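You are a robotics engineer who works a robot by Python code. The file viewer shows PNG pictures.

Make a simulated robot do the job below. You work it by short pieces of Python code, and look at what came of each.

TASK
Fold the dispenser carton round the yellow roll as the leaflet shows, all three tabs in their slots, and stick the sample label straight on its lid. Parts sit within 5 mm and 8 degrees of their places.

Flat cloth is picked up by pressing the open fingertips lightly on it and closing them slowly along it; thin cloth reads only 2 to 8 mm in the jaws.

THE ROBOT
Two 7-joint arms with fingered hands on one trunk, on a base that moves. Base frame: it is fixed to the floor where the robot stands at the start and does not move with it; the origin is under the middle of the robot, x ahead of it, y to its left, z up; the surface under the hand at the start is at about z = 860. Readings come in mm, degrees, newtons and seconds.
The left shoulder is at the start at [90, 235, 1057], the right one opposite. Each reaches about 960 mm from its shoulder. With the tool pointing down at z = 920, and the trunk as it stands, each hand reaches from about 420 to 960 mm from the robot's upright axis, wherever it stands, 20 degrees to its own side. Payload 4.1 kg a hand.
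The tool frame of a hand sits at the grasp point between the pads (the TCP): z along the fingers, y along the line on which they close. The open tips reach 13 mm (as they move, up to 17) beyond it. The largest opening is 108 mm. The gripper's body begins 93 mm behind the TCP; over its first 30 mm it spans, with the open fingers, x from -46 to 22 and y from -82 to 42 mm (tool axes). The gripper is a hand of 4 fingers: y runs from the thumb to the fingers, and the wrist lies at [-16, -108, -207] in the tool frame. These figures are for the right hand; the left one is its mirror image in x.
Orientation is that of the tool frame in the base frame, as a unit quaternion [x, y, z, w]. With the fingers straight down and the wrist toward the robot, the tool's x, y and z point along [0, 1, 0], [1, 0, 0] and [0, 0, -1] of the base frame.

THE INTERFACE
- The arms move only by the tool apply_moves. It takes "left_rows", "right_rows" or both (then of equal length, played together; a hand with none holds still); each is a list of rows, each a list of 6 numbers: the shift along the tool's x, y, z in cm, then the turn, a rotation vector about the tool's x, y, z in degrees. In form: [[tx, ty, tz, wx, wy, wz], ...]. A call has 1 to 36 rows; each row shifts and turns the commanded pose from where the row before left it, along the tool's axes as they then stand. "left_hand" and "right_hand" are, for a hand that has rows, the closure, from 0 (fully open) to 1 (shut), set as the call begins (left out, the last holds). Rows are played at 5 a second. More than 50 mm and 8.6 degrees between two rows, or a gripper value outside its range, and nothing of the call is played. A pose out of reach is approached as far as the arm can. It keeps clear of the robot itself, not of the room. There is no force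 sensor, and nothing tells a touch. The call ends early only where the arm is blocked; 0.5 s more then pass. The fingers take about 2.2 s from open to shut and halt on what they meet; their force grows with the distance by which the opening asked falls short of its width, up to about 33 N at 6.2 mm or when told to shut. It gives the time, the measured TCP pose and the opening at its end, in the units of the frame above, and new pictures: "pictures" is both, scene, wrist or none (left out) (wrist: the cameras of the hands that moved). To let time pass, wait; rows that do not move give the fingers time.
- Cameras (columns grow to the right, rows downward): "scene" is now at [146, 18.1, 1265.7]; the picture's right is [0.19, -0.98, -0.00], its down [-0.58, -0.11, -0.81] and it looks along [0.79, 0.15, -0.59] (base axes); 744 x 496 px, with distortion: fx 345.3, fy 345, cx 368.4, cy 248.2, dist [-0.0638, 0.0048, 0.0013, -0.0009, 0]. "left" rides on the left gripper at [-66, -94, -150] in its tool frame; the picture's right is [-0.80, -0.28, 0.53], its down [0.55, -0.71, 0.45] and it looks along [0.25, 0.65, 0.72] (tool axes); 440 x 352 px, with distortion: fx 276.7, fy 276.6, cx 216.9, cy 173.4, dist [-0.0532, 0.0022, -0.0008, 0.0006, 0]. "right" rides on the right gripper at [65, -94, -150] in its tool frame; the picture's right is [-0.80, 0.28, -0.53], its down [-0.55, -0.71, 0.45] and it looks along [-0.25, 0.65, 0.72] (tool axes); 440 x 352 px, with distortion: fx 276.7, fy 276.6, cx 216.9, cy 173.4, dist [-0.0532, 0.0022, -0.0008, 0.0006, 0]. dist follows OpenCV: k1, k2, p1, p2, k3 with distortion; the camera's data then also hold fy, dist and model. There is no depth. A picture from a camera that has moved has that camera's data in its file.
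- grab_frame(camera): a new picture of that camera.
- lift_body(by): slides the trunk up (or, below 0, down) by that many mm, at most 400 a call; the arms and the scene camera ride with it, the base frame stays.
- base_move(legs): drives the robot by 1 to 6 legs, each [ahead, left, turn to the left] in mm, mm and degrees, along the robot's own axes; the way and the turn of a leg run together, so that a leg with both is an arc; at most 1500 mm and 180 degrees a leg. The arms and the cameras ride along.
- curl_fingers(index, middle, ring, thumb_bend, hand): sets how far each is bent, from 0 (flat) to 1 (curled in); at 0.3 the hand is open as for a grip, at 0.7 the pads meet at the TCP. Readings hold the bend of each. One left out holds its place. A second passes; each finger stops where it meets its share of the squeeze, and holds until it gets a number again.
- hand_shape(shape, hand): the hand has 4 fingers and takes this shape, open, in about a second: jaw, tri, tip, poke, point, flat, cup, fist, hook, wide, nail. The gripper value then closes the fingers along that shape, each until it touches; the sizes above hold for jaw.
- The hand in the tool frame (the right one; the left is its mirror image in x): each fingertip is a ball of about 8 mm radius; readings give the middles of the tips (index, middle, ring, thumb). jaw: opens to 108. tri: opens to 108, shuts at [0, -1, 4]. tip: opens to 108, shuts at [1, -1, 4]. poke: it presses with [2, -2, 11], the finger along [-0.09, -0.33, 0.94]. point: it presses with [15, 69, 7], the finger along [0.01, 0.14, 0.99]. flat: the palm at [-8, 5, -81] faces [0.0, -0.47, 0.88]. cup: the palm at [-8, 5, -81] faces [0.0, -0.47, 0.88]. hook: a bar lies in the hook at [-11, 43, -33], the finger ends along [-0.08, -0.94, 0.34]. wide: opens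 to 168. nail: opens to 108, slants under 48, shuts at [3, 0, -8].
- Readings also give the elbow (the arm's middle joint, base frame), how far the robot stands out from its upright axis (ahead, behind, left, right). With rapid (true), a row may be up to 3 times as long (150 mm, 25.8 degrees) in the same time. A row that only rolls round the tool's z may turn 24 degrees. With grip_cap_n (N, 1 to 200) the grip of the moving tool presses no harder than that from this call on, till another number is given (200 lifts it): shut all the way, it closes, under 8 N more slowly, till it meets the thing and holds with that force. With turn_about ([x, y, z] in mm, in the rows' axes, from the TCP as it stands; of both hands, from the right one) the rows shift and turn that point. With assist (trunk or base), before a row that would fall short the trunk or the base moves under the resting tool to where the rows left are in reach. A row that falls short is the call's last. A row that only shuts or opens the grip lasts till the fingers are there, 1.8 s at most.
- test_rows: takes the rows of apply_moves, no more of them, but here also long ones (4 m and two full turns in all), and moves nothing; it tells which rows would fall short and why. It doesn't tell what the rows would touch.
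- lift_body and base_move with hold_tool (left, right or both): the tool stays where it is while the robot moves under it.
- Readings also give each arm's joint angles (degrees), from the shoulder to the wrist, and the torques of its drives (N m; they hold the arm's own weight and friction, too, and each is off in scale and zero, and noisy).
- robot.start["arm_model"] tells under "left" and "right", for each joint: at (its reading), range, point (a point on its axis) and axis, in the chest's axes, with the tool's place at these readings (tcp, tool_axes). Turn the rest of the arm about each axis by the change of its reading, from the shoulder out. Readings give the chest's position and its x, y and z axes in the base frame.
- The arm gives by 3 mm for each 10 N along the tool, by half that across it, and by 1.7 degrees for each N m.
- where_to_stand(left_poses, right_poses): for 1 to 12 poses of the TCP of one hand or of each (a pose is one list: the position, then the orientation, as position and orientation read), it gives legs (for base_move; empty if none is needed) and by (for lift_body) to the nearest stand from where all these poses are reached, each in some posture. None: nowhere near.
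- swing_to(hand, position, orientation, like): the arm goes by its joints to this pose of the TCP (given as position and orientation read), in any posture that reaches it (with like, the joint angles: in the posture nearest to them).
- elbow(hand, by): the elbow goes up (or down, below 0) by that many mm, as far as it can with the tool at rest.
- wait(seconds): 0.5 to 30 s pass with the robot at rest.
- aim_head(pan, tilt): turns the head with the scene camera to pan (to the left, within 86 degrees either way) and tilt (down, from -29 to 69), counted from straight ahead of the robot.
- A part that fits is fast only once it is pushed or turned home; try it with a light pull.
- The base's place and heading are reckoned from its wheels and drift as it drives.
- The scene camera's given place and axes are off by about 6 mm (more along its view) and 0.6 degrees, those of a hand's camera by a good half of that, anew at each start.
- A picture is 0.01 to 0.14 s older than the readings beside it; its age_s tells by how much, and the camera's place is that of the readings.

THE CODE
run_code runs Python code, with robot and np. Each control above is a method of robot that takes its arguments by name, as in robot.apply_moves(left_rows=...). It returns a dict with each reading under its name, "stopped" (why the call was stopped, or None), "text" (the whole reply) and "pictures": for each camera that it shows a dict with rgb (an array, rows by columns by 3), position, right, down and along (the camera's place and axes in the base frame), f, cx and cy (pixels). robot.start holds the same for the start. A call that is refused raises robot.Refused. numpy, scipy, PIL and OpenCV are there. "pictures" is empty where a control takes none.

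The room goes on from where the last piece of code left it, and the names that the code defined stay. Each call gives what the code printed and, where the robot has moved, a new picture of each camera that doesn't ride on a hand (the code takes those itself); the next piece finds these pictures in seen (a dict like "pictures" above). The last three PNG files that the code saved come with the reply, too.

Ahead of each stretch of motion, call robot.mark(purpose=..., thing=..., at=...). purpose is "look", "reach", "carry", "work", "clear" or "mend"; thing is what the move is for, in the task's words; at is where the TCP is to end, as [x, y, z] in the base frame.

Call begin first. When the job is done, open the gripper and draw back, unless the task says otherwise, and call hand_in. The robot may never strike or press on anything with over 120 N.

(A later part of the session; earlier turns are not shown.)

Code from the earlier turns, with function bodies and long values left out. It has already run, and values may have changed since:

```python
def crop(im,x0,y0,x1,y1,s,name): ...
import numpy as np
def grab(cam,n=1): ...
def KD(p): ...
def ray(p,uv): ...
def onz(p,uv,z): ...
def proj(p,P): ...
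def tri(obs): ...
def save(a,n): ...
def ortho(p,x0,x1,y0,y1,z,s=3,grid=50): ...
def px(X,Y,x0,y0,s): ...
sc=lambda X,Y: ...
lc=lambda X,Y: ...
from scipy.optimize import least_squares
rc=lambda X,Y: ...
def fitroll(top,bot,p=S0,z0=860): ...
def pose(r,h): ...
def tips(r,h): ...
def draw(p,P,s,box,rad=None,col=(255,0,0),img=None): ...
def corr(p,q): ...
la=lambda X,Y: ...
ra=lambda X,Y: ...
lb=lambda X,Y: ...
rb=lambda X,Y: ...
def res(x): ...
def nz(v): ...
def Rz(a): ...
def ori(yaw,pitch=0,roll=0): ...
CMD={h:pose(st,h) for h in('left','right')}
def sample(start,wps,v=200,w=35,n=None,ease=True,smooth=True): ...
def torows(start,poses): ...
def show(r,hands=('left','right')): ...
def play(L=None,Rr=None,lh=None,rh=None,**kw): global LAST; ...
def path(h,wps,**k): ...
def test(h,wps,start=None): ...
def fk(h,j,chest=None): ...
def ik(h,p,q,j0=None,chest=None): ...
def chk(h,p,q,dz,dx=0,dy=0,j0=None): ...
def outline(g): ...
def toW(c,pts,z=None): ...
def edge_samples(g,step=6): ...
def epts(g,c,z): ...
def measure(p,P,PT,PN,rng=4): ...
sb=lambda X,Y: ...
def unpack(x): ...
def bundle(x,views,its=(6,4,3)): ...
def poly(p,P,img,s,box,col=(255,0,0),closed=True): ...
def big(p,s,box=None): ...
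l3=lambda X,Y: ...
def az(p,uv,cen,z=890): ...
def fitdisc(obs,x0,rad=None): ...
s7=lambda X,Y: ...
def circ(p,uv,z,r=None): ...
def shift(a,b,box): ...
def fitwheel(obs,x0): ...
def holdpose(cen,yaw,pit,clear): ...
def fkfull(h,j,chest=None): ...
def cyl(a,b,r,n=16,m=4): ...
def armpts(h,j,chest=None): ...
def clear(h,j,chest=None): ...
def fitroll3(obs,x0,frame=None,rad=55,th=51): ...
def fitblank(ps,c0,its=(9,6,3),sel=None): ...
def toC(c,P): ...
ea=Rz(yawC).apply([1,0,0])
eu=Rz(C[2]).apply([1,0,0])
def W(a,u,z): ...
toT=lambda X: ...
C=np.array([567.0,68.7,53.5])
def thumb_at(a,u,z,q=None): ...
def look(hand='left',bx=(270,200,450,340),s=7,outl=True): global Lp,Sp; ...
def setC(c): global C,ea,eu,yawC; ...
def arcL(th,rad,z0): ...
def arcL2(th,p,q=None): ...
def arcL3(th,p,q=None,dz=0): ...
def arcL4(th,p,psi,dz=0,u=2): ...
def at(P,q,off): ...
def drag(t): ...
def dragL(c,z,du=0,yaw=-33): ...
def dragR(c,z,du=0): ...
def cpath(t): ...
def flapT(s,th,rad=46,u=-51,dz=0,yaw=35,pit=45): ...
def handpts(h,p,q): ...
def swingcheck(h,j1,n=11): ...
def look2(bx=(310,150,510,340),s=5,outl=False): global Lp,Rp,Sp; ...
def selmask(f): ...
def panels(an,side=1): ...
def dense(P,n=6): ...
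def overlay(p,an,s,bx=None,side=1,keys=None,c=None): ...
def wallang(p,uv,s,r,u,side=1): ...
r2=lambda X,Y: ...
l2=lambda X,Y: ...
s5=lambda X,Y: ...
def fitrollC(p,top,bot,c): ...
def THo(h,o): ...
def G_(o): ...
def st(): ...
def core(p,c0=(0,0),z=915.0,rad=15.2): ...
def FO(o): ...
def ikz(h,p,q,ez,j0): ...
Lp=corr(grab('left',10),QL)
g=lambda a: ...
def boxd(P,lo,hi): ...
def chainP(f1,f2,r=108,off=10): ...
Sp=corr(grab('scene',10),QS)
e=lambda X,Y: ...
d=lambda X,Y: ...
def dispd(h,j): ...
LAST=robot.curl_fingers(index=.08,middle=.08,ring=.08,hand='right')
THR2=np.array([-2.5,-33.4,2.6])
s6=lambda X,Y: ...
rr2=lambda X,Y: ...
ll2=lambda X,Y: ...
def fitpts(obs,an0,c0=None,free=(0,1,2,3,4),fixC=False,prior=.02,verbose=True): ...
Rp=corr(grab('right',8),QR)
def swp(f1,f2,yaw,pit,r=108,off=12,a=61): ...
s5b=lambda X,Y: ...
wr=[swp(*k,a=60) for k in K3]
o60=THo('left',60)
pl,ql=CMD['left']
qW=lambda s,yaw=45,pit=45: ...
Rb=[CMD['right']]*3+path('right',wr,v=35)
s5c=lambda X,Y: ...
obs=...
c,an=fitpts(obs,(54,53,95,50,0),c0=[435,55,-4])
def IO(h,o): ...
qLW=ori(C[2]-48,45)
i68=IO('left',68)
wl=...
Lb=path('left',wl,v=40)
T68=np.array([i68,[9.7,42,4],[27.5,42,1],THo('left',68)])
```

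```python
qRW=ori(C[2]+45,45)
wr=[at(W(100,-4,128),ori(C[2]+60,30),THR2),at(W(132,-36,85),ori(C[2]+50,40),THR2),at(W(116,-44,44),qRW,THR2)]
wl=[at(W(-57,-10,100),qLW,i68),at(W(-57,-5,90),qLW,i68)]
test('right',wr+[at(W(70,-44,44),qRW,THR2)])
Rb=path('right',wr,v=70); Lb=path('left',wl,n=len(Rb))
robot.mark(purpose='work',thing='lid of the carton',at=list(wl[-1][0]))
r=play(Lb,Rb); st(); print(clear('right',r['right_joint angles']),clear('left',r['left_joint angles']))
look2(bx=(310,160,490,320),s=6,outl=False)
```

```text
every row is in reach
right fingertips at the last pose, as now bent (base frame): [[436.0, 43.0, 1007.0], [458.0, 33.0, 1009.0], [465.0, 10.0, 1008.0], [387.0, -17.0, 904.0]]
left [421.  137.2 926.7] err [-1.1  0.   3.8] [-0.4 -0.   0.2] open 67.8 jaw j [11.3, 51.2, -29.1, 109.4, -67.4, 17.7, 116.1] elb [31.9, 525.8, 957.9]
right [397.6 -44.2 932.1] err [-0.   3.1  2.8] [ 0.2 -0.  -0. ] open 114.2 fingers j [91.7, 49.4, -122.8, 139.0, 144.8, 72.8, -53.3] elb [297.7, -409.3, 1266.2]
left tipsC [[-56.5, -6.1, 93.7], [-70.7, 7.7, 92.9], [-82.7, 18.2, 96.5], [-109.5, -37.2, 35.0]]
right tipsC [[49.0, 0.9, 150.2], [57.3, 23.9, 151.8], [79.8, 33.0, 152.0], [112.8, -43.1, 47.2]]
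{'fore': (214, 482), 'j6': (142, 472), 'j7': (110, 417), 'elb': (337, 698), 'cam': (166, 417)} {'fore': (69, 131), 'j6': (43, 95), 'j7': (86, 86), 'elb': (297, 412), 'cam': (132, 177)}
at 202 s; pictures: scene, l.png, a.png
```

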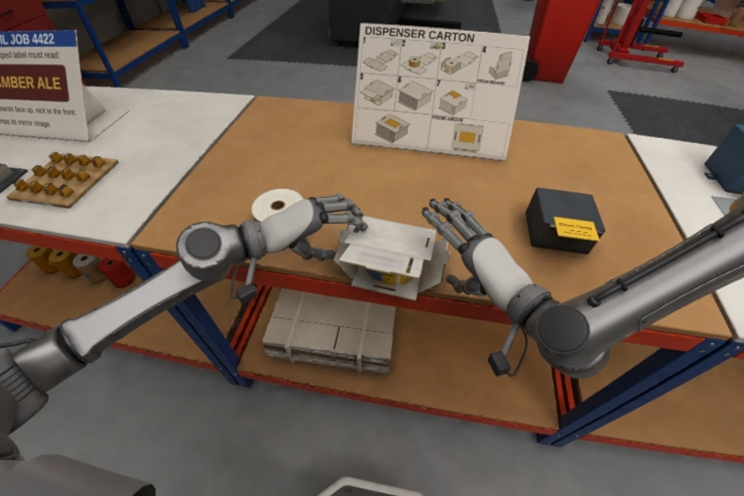

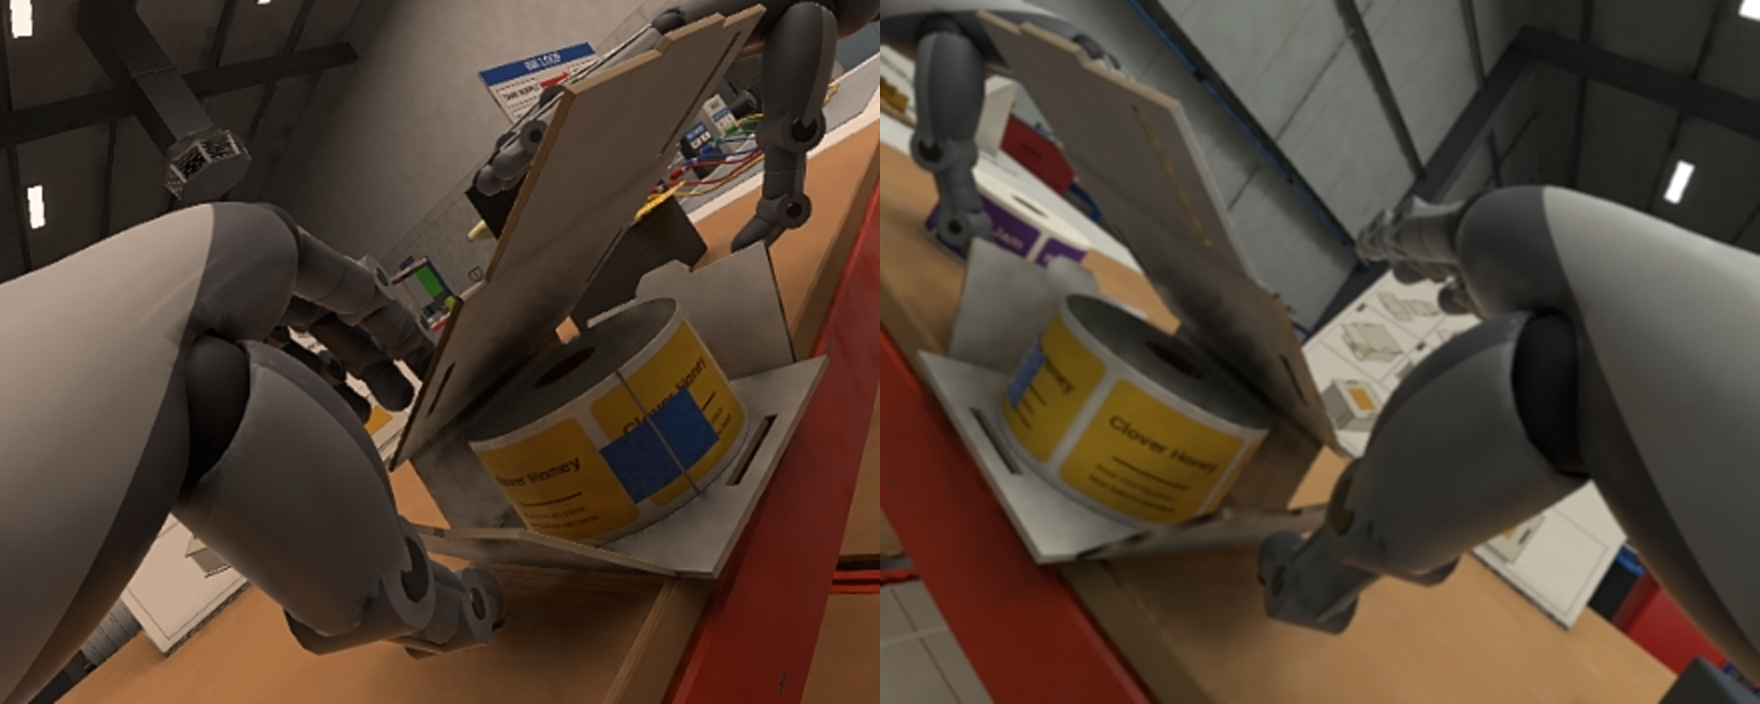

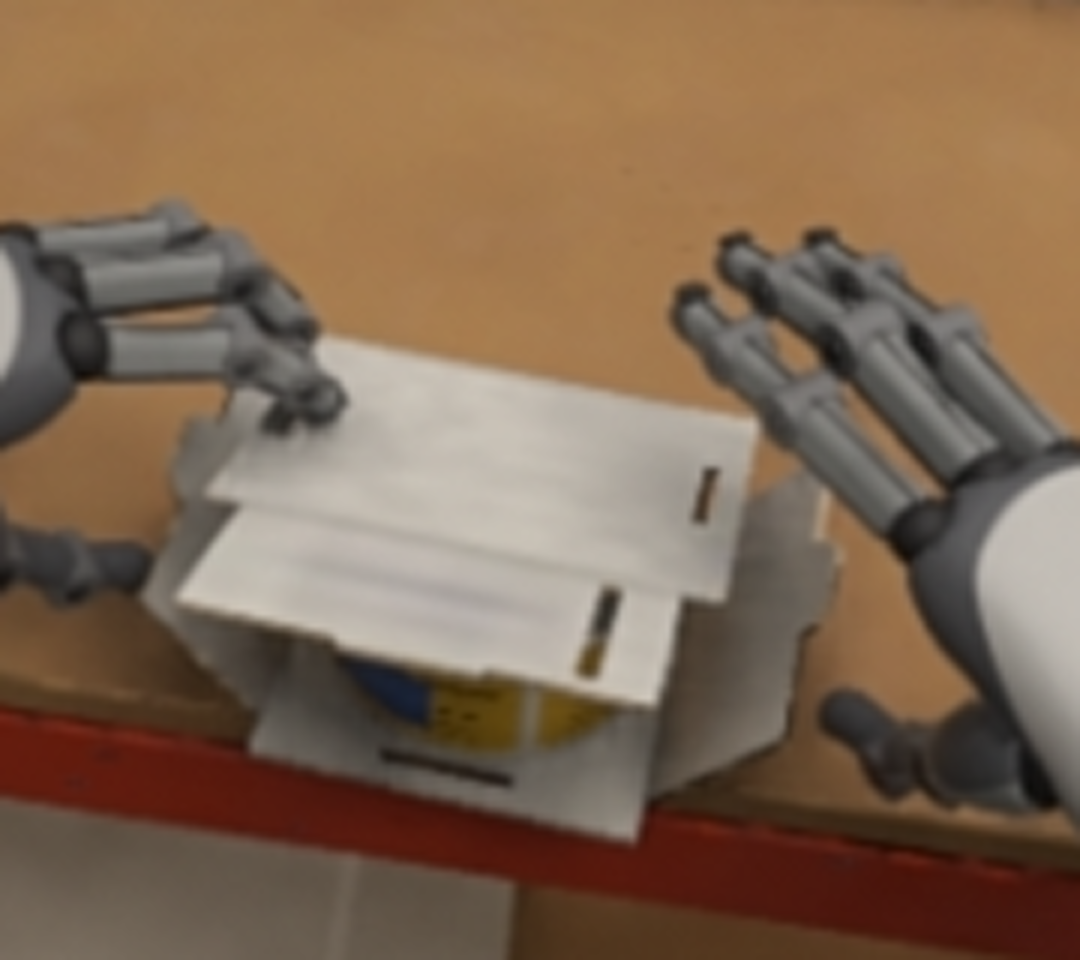

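```python
s6b=lambda X,Y:np.array([310+X/6-.5,160+Y/6-.5])
obs=[(Sp,s6b(248,750),'base',0,1),(Sp,s6b(637,842),'base',1,1),(Sp,s6b(140,595),'L',1,1),(Sp,s6b(786,735),'R',1,1),(Sp,s6b(659,703),'front',2,-1),(Sp,s6b(176,600),'front',7,-1),(Sp,s6b(207,497),'lid',3,-1),(Sp,s6b(724,603),'lid',2,-1),(Sp,s6b(759,421),'lid',1,-1),
 (Lp,ll2(711,574),'base',0,1),(Lp,ll2(825,356),'base',1,1),(Lp,ll2(762,241),'R',1,1),(Lp,ll2(395,470),'lid',0,1),(Lp,ll2(572,94),'front',7,1),(Lp,ll2(766,12),'front',2,1),
 (Rp,rr2(919,352),'base',0,1),(Rp,rr2(1040,558),'base',1,1),(Rp,rr2(973,238),'L',1,1),(Rp,rr2(1170,108),'front',2,1),(Rp,rr2(1336,452),'lid',1,1)]
c,an=fitpts(obs,(52,53,95,65,0)); setC(c); st()
save(overlay(Rp,an,4,(0,0,300,352),side=1),'r.png')
save(overlay(Lp,an,4,(140,0,440,352),side=1),'l.png')
```

```text
C [435.6  49.6  -4.7] an [50.9 51.9 98.  60.7 -1.9] res mm [0.4 1.2 1.3 1.3 0.5 0.2 0.3 0.4 0.7 2.5 2.3 1.1 2.  0.8 1.3 2.6 1.7 1.6
 0.9 4.1]
left tipsC [[-55.8, -6.3, 93.7], [-70.1, 7.4, 92.9], [-82.1, 17.8, 96.5], [-108.7, -37.6, 35.0]]
right tipsC [[49.7, 1.1, 150.2], [57.9, 24.2, 151.8], [80.3, 33.3, 152.0], [113.7, -42.6, 47.2]]
at 202 s; pictures: r.png, l.png
```

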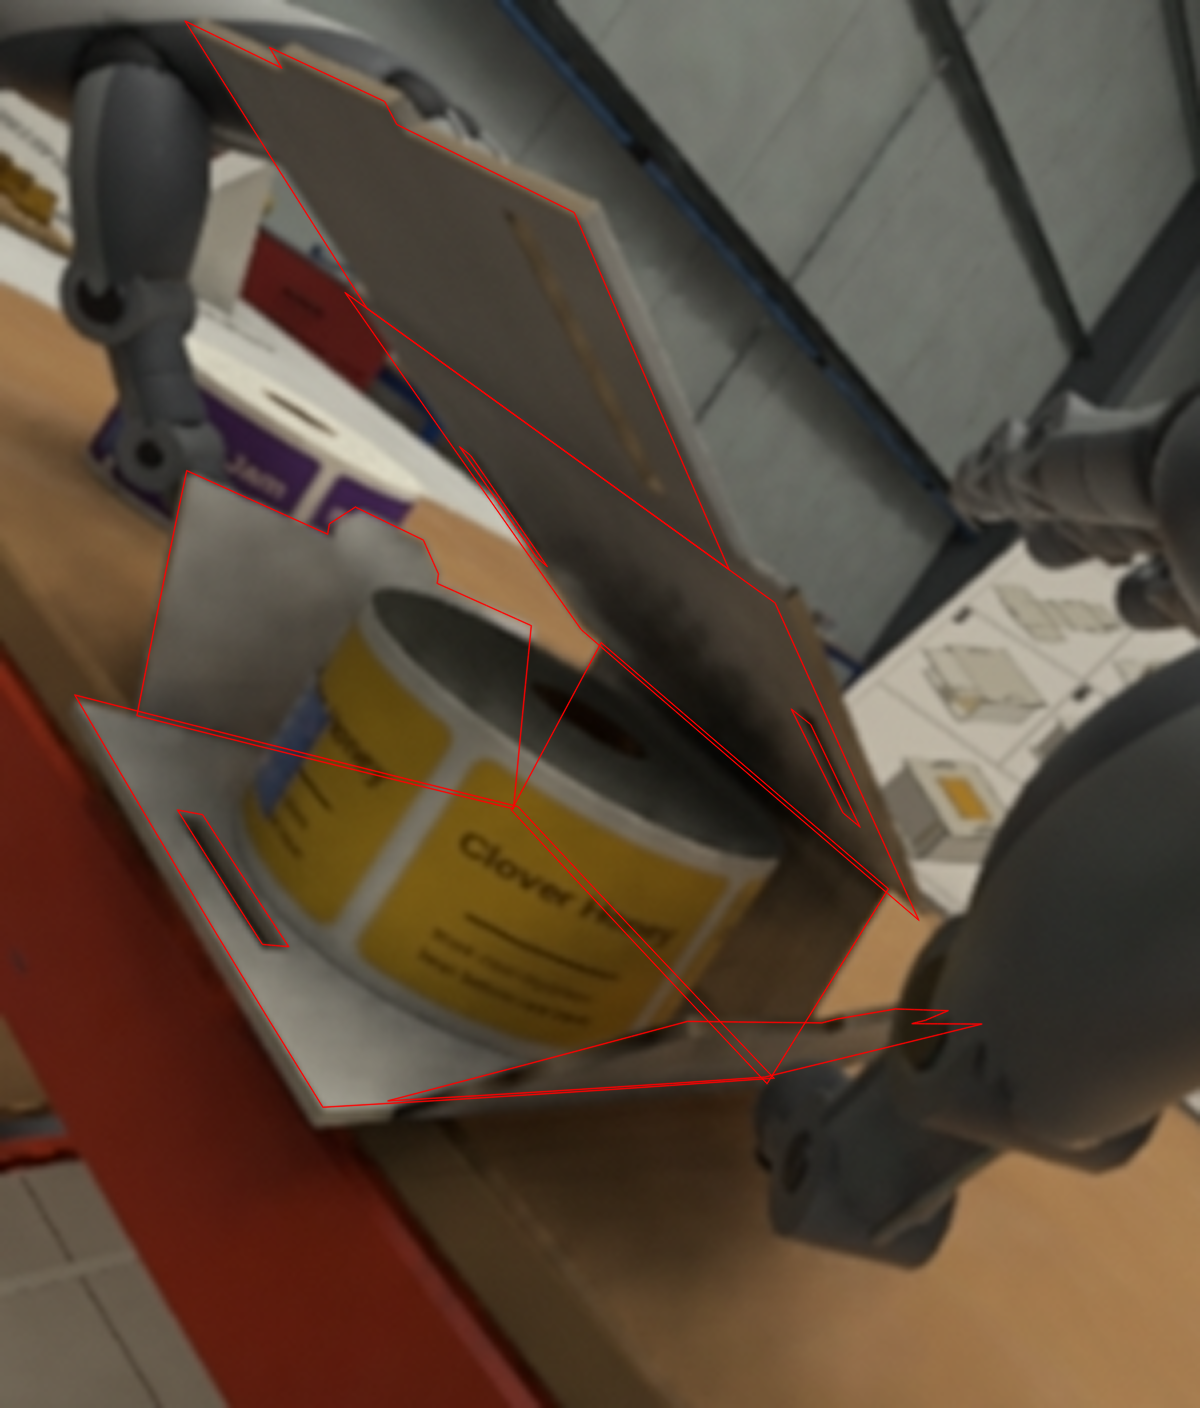

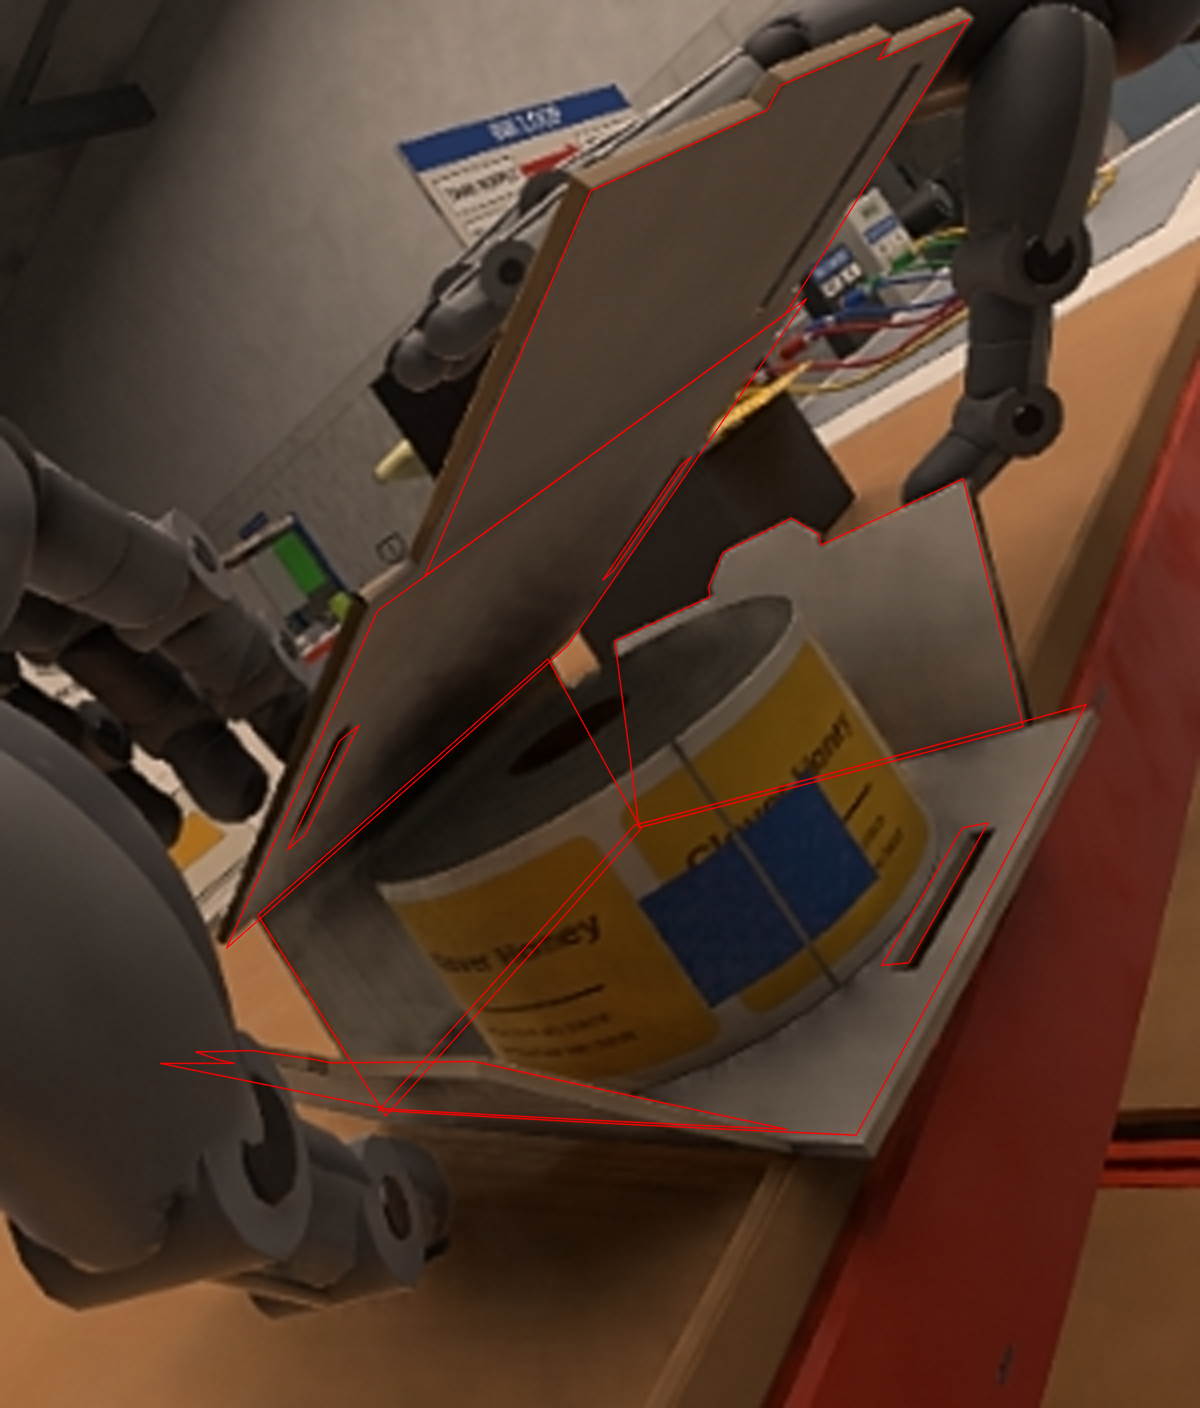

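```python
qLW=ori(C[2]-50,41); i50=IO('left',50)
wl=[at(W(-54,-6,82),ori(C[2]-49,43),i50),at(W(-53,-5,71),qLW,i50),at(W(-52,10,69),qLW,i50)]
robot.mark(purpose='work',thing='lid of the carton',at=list(wl[-1][0]))
r=play(path('left',wl,v=22),None,lh=G_(50)); st(); print(clear('left',r['left_joint angles']))
look2(bx=(310,160,490,320),s=6,outl=False)
```

```text
left [440.3 126.5 912.7] err [-0.7 -1.6  2.5] [-0.2 -0.3  0.2] open 49.4 jaw j [17.6, 52.3, -34.2, 105.3, -68.7, 19.0, 119.2] elb [66.7, 522.9, 975.5]
left tipsC [[-47.7, 13.0, 73.1], [-63.1, 22.8, 70.5], [-76.1, 34.7, 74.3], [-93.2, -12.0, 31.6]]
right tipsC [[49.6, 1.4, 149.9], [57.7, 24.5, 151.6], [80.1, 33.7, 151.9], [114.1, -42.2, 47.3]]
{'fore': (55, 102), 'j6': (31, 65), 'j7': (79, 67), 'elb': (273, 384), 'cam': (114, 156)}
at 205 s; pictures: scene, l.png, a.png
```

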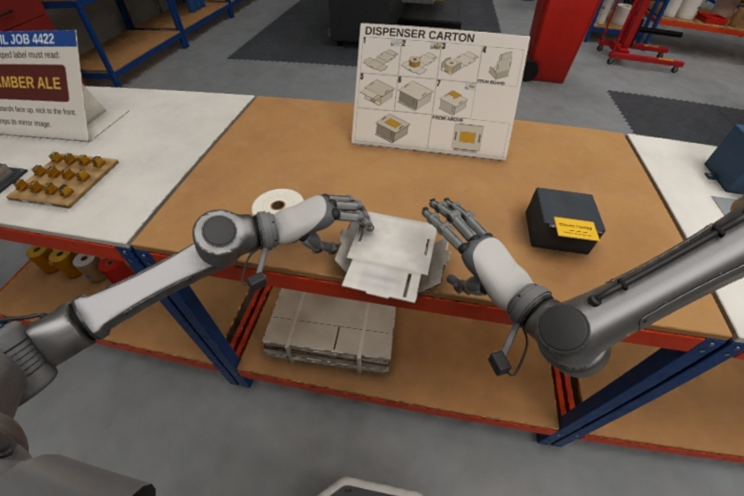

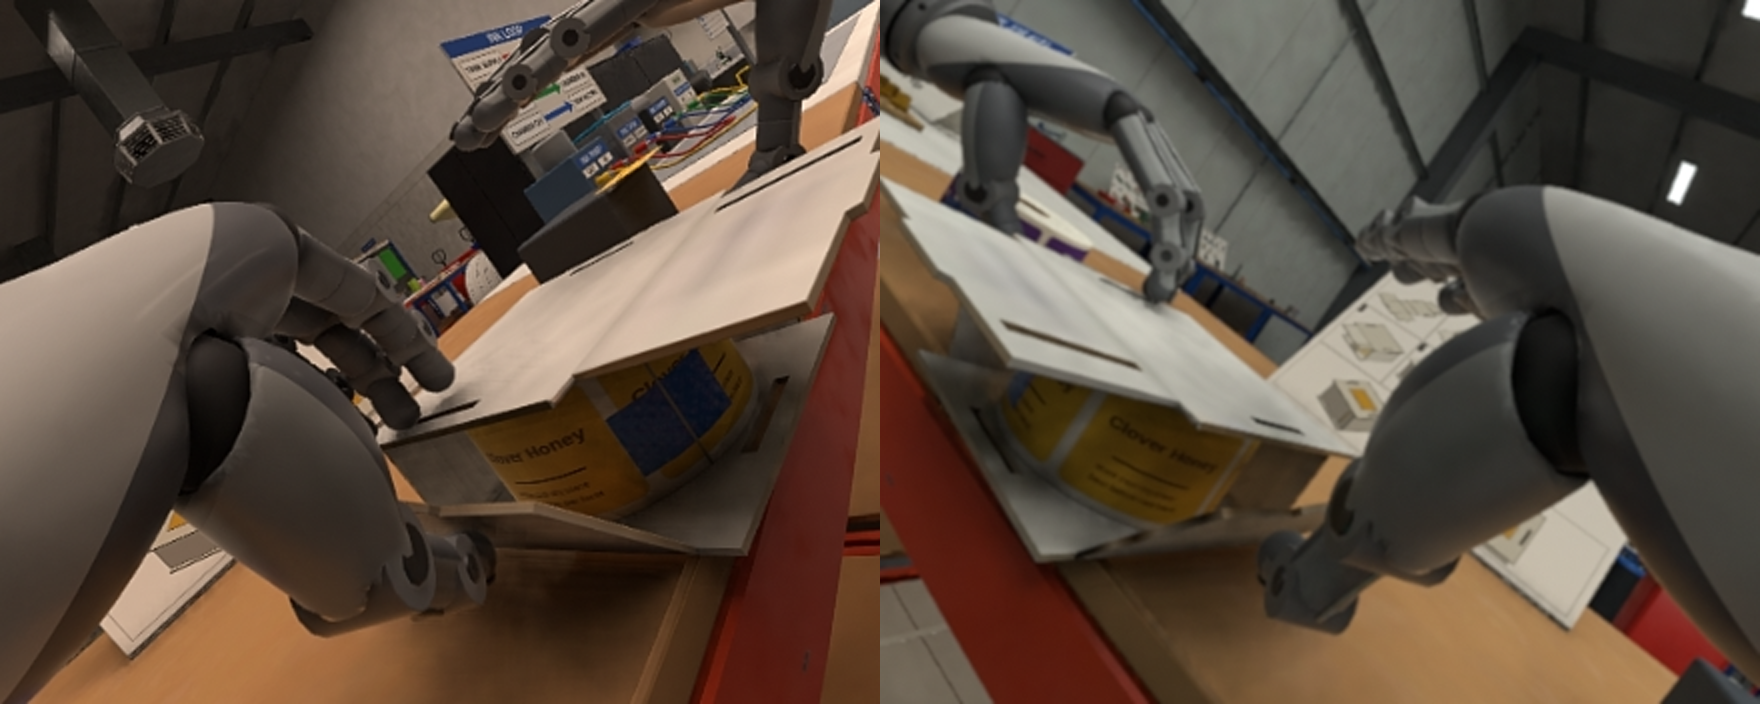

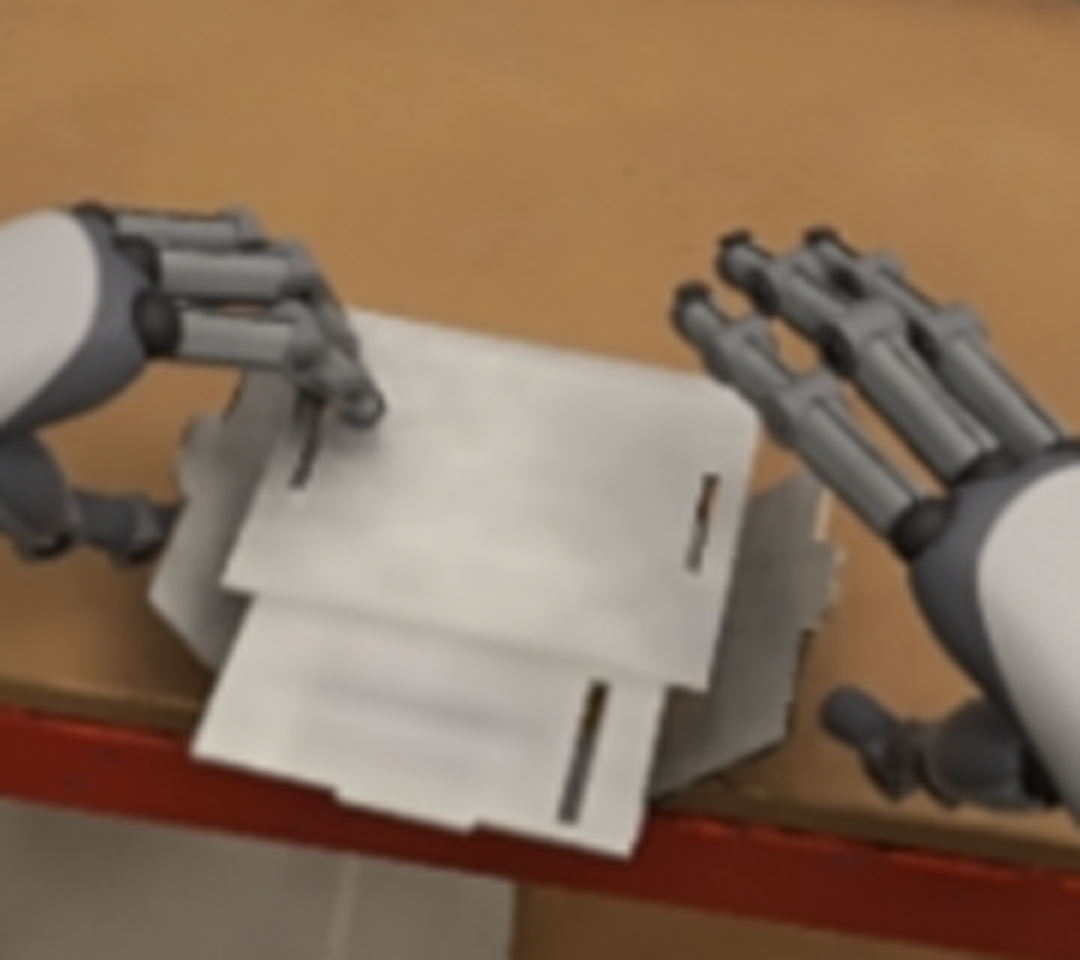

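```python
obs=[(Sp,s6b(148,596),'L',1,1),(Sp,s6b(786,735),'R',1,1),(Sp,s6b(632,857),'front',2,-1),(Sp,s6b(192,752),'front',7,-1),(Sp,s6b(222,585),'lid',3,-1),(Sp,s6b(706,690),'lid',2,-1),
 (Lp,ll2(742,551),'base',0,1),(Lp,ll2(833,313),'base',1,1),(Lp,ll2(553,400),'lid',3,-1),(Lp,ll2(810,299),'front',7,-1),
 (Rp,rr2(919,352),'base',0,1),(Rp,rr2(1040,558),'base',1,1),(Rp,rr2(1009,362),'front',2,-1),(Rp,rr2(1197,423),'lid',2,-1),(Rp,rr2(1358,457),'lid',1,-1)]
c,an=fitpts(obs,(52,53,86,95,0)); setC(c); st()
LAST=robot.wait(seconds=6)
```

```text
C [436.5  48.9  -4.6] an [52.8 53.2 85.5 94.2  0.5] res mm [0.1 0.1 0.8 0.8 0.6 1.  1.8 1.6 0.3 0.3 1.8 1.1 1.6 1.  4.7]
left tipsC [[-48.3, 12.1, 73.1], [-63.6, 21.9, 70.5], [-76.6, 33.8, 74.3], [-93.9, -12.9, 31.6]]
right tipsC [[49.0, 0.4, 149.9], [57.1, 23.5, 151.6], [79.6, 32.6, 151.9], [113.5, -43.3, 47.3]]
at 211 s; pictures: scene
```

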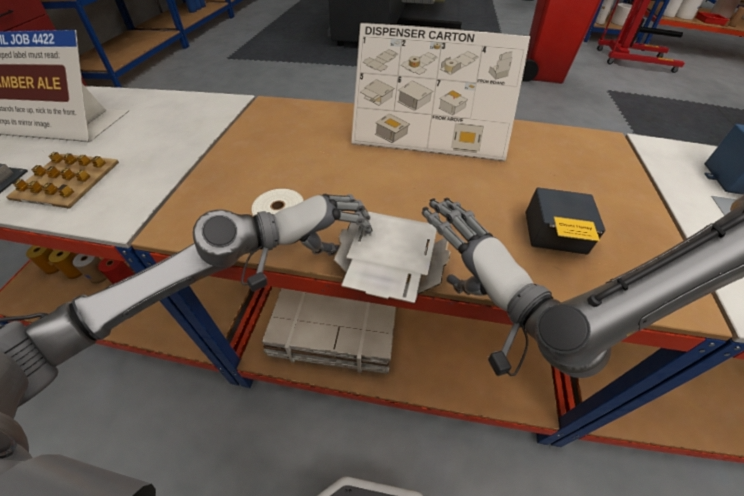

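```python
def rel(h,da=0,du=0,dz=0,base=None):
    p,q=base or CMD[h]; return p+da*ea+du*eu+np.array([0,0,dz]),q
R1_=path('right',[rel('right',-7,28,-4)],v=50)
Rw=[rel('right',-17.5,29,-4),rel('right',-25.5,29,-1),rel('right',-41.5,29,0)]
Lw=[rel('left',1,0,8.5),rel('left',6,0,14.5),rel('left',21,0,15)]
R2_=sample(R1_[-1],Rw,v=18); L2_=sample(CMD['left'],Lw,n=len(R2_))
robot.mark(purpose='work',thing='side walls of the carton',at=list(Rw[-1][0]))
r=play([CMD['left']]*len(R1_)+L2_,R1_+R2_); st()
look2(bx=(340,190,460,310),s=9,outl=False)
save(big(Lp,4,(140,60,440,352)),'l.png'); save(big(Rp,4,(0,60,300,352)),'r.png')
```

```text
left [438.6 107.4 926.6] err [-0.7  0.3  1.4] [-0.2 -0.1  0.2] open 51.1 jaw j [22.4, 54.5, -38.9, 107.3, -73.8, 15.1, 128.1] elb [89.2, 527.2, 994.3]
right [430.   -7.3 929.8] err [0.1 1.  0.5] [-0.1  0.   0.1] open 115.2 fingers j [92.7, 44.3, -118.9, 132.4, 150.0, 70.0, -52.5] elb [314.8, -375.1, 1267.0]
left tipsC [[-32.1, 8.3, 86.2], [-44.0, 22.6, 85.9], [-56.4, 33.7, 88.6], [-77.6, -15.2, 43.2]]
right tipsC [[9.3, 29.4, 147.6], [17.4, 52.5, 149.3], [39.9, 61.6, 149.6], [73.8, -14.4, 45.0]]
at 215 s; pictures: scene, a.png, l.png, r.png
```

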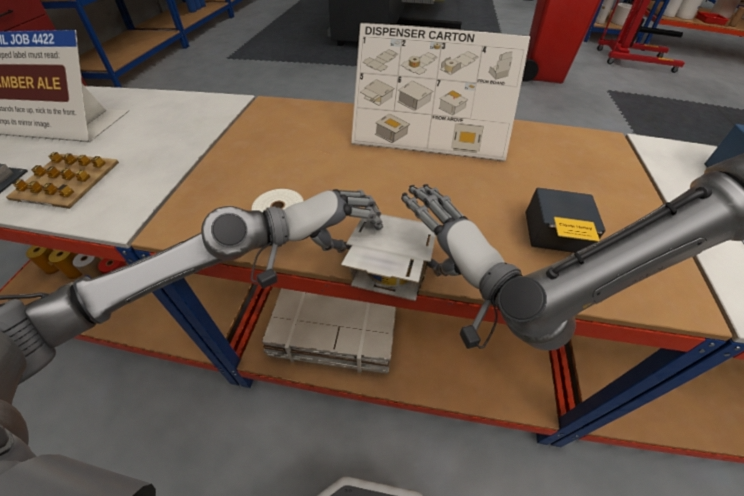

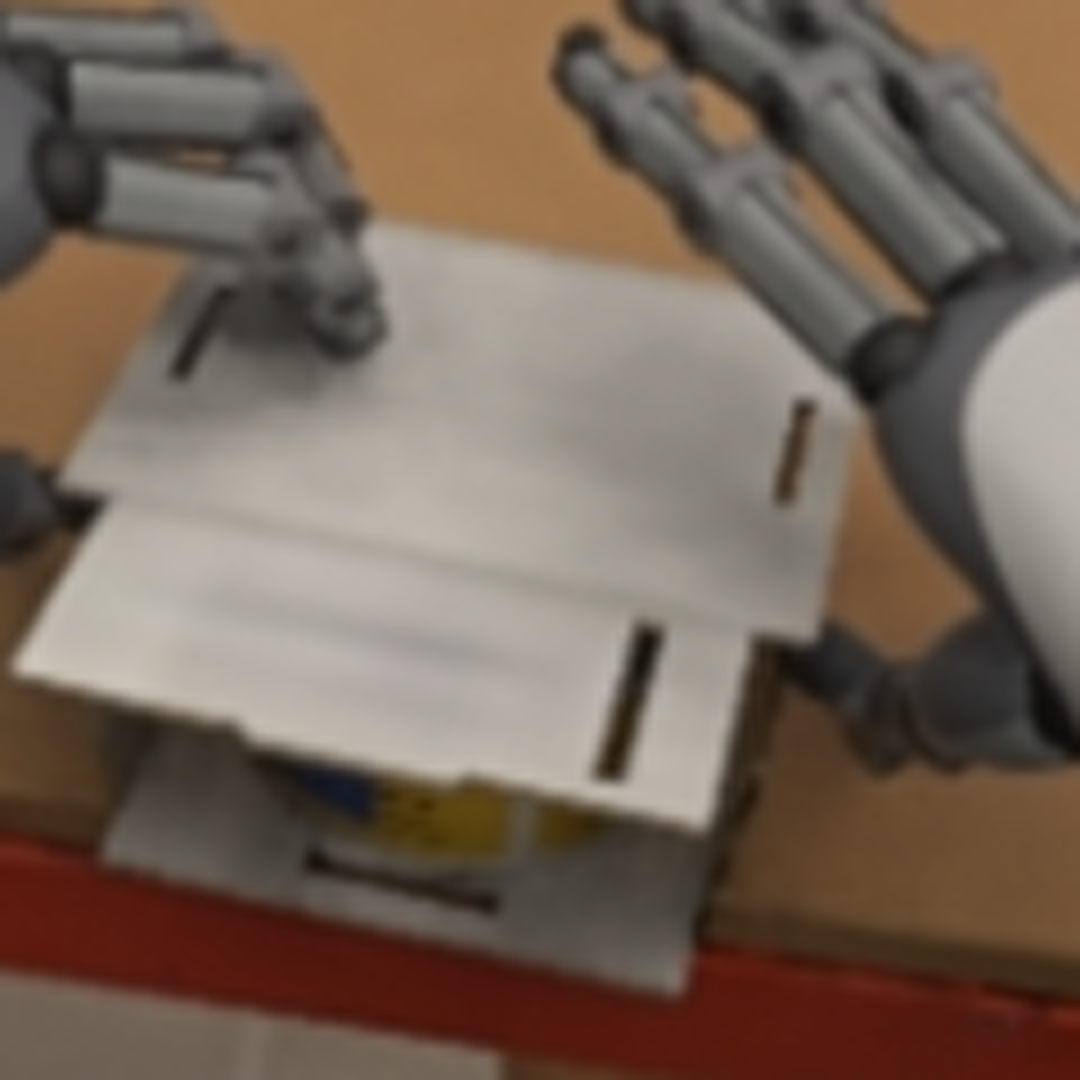

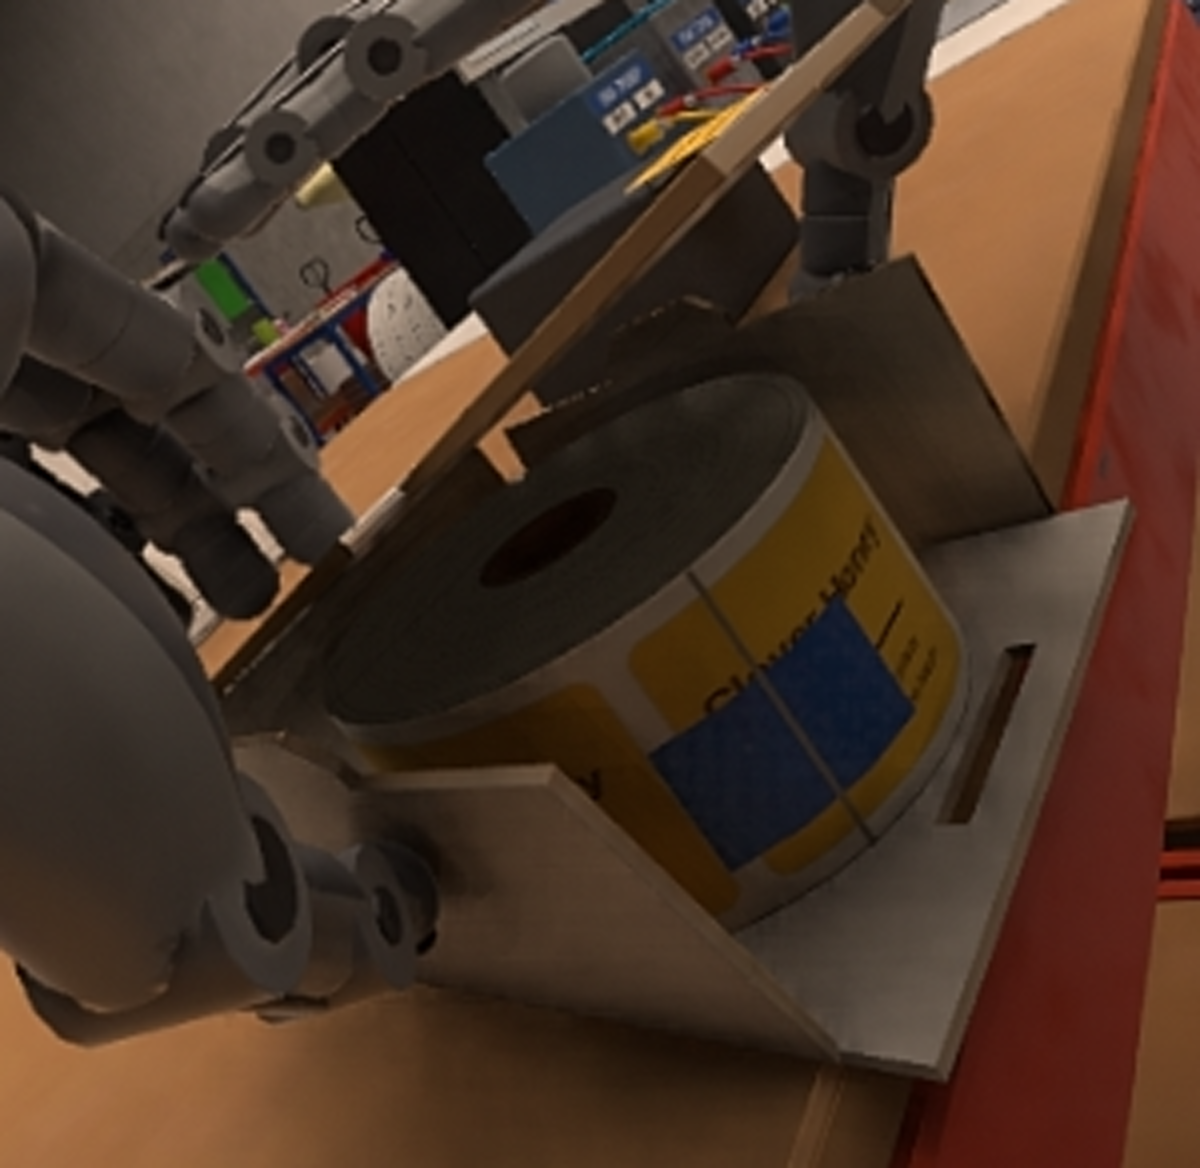

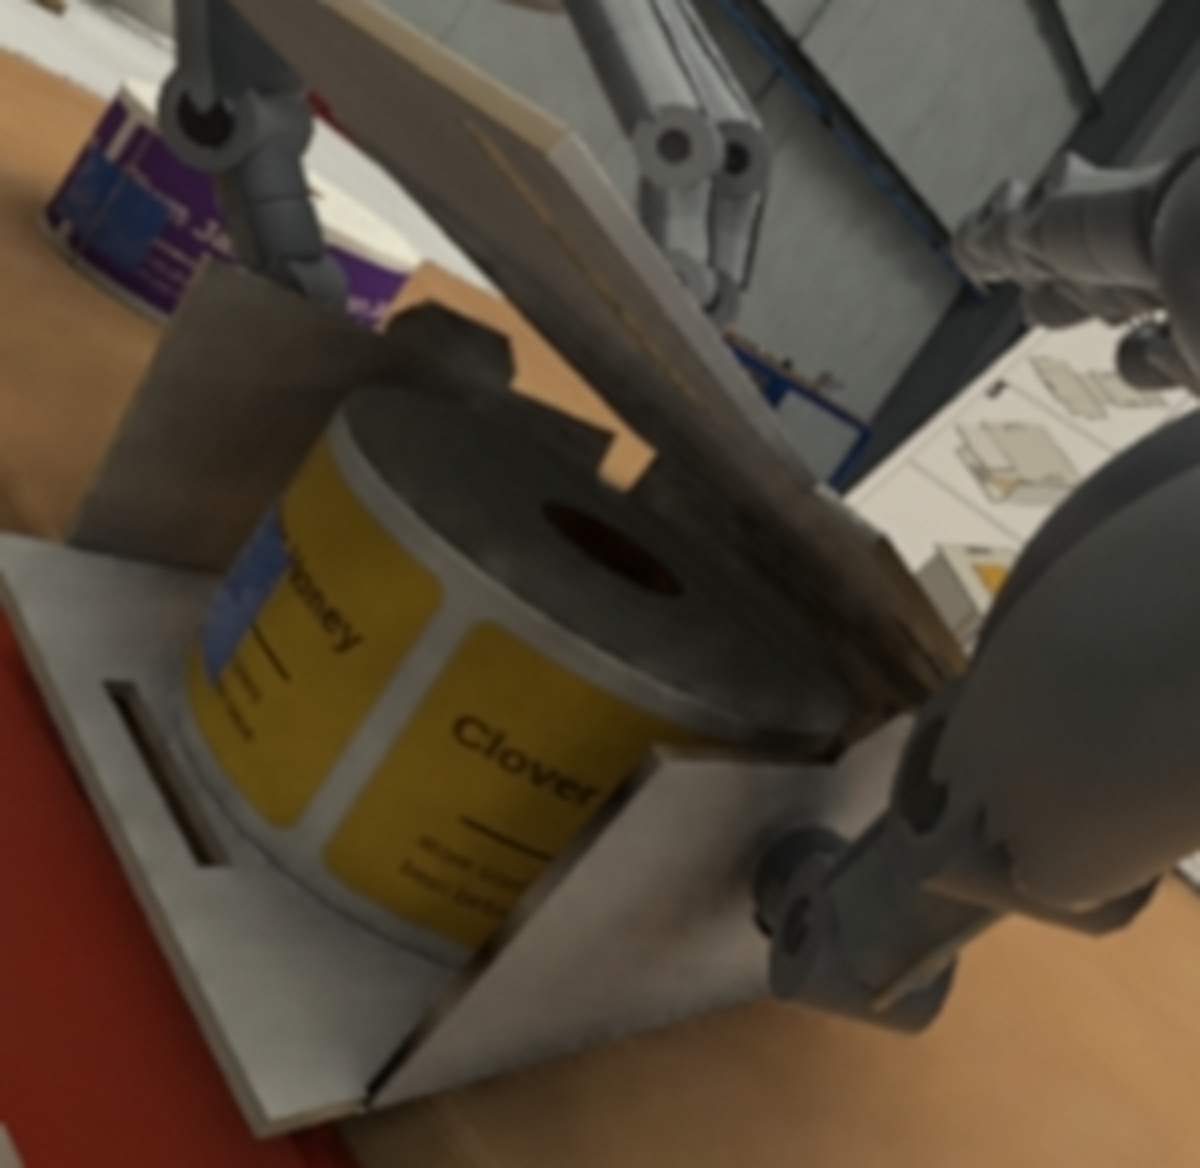

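```python
def fitcam(obs,an0,c0=None,sp=1.5,sr=.35,verbose=True):
    "like fitpts, with a small free shift of every hand camera"
    c0=np.array(C if c0 is None else c0,float); an0=np.array(an0,float)
    cams=[]; 
    for o in obs:
        if not any(o[0] is p for p in cams): cams.append(o[0])
    def f(x):
        c,an=x[:3],x[3:8]; P={s:panels(an,s) for s in(-1,0,1)}; o=[]; cp=[corr(p,x[8+6*i:14+6*i]) for i,p in enumerate(cams)]
        for p,uv,k,i,s in obs:
            p=cp[[p is q for q in cams].index(True)]; X=toW(c,P[s][k][i]); o.append((proj(p,X)[0]-uv)/.6)
        pr=(x[8:].reshape(-1,6)/np.r_[[sp]*3,[sr]*3]).ravel()
        return np.r_[np.concatenate(o),pr,.02*(x[3:8]-an0),.02*(x[:3]-c0)]
    s=least_squares(f,np.r_[c0,an0,np.zeros(6*len(cams))],loss='soft_l1'); x=s.x
    sd=np.sqrt(np.diag(np.linalg.inv(s.jac.T@s.jac)))[3:8]
    if verbose: print('C',x[:3].round(1),'an',x[3:8].round(1),'+-',sd.round(2),'res px',(np.linalg.norm(s.fun[:2*len(obs)].reshape(-1,2),axis=1)*.6).round(1))
    return x[:3],x[3:8],[corr(p,x[8+6*i:14+6*i]) for i,p in enumerate(cams)]
l4=lambda X,Y:np.array([140+X/4-.5,60+Y/4-.5]); r4=lambda X,Y:np.array([X/4-.5,60+Y/4-.5]); s9=lambda X,Y:np.array([340+X/9-.5,190+Y/9-.5])
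obs=[(Lp,l4(555,763),'L',1,1),(Lp,l4(547,783),'L',1,-1),(Lp,l4(940,1068),'base',0,1),(Lp,l4(1125,497),'base',1,1),(Lp,l4(935,823),'bslot',3,1),(Lp,l4(970,823),'bslot',0,1),(Lp,l4(1036,645),'bslot',1,1),(Lp,l4(1007,648),'bslot',2,1),
 (Lp,l4(913,255),'R',1,1),(Lp,l4(505,430),'R',8,1),(Lp,l4(340,540),'lid',3,-1),(Lp,l4(352,555),'lid',3,1),(Lp,l4(703,150),'front',7,-1),(Lp,l4(725,175),'front',7,1),
 (Rp,r4(655,745),'R',1,1),(Rp,r4(668,762),'R',1,-1),(Rp,r4(268,1120),'base',1,1),(Rp,r4(104,682),'bslot',0,1),(Rp,r4(133,683),'bslot',3,1),(Rp,r4(228,865),'bslot',2,1),(Rp,r4(197,865),'bslot',1,1),
 (Rp,r4(205,266),'L',1,1),(Rp,r4(614,436),'L',8,1),(Rp,r4(570,130),'front',2,-1),(Rp,r4(549,152),'front',2,1),(Rp,r4(886,533),'lid',2,-1),
 (Sp,s9(102,860),'base',0,1),(Sp,s9(686,995),'base',1,1),(Sp,s9(55,482),'lid',3,-1),(Sp,s9(815,640),'lid',2,-1),(Sp,s9(12,668),'front',7,-1),(Sp,s9(708,830),'front',2,-1)]
c,an,cp=fitcam(obs,(82,85,86,78,0)); setC(c); st()
save(overlay(cp[0],an,4,(140,60,440,352),side=-1),'l.png'); save(overlay(cp[1],an,4,(0,60,300,352),side=-1),'r.png')
```

```text
C [434.7  50.   -4.7] an [79.6 83.2 83.6 80.9  0.3] +- [0.37 0.35 0.56 0.69 0.45] res px [0.5 0.4 0.5 1.5 0.5 0.5 0.7 0.4 0.5 0.2 0.5 1.3 0.9 0.7 0.4 0.6 0.1 1.3
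 0.1 1.4 0.7 2.1 0.5 1.2 1.1 0.7 0.3 0.4 0.5 0.1 0.4 0.5]
left tipsC [[-31.1, 10.2, 86.2], [-43.0, 24.5, 85.9], [-55.5, 35.5, 88.6], [-76.6, -13.4, 43.2]]
right tipsC [[10.2, 31.3, 147.6], [18.3, 54.4, 149.3], [40.8, 63.5, 149.6], [74.8, -12.4, 45.0]]
at 215 s; pictures: l.png, r.png
```

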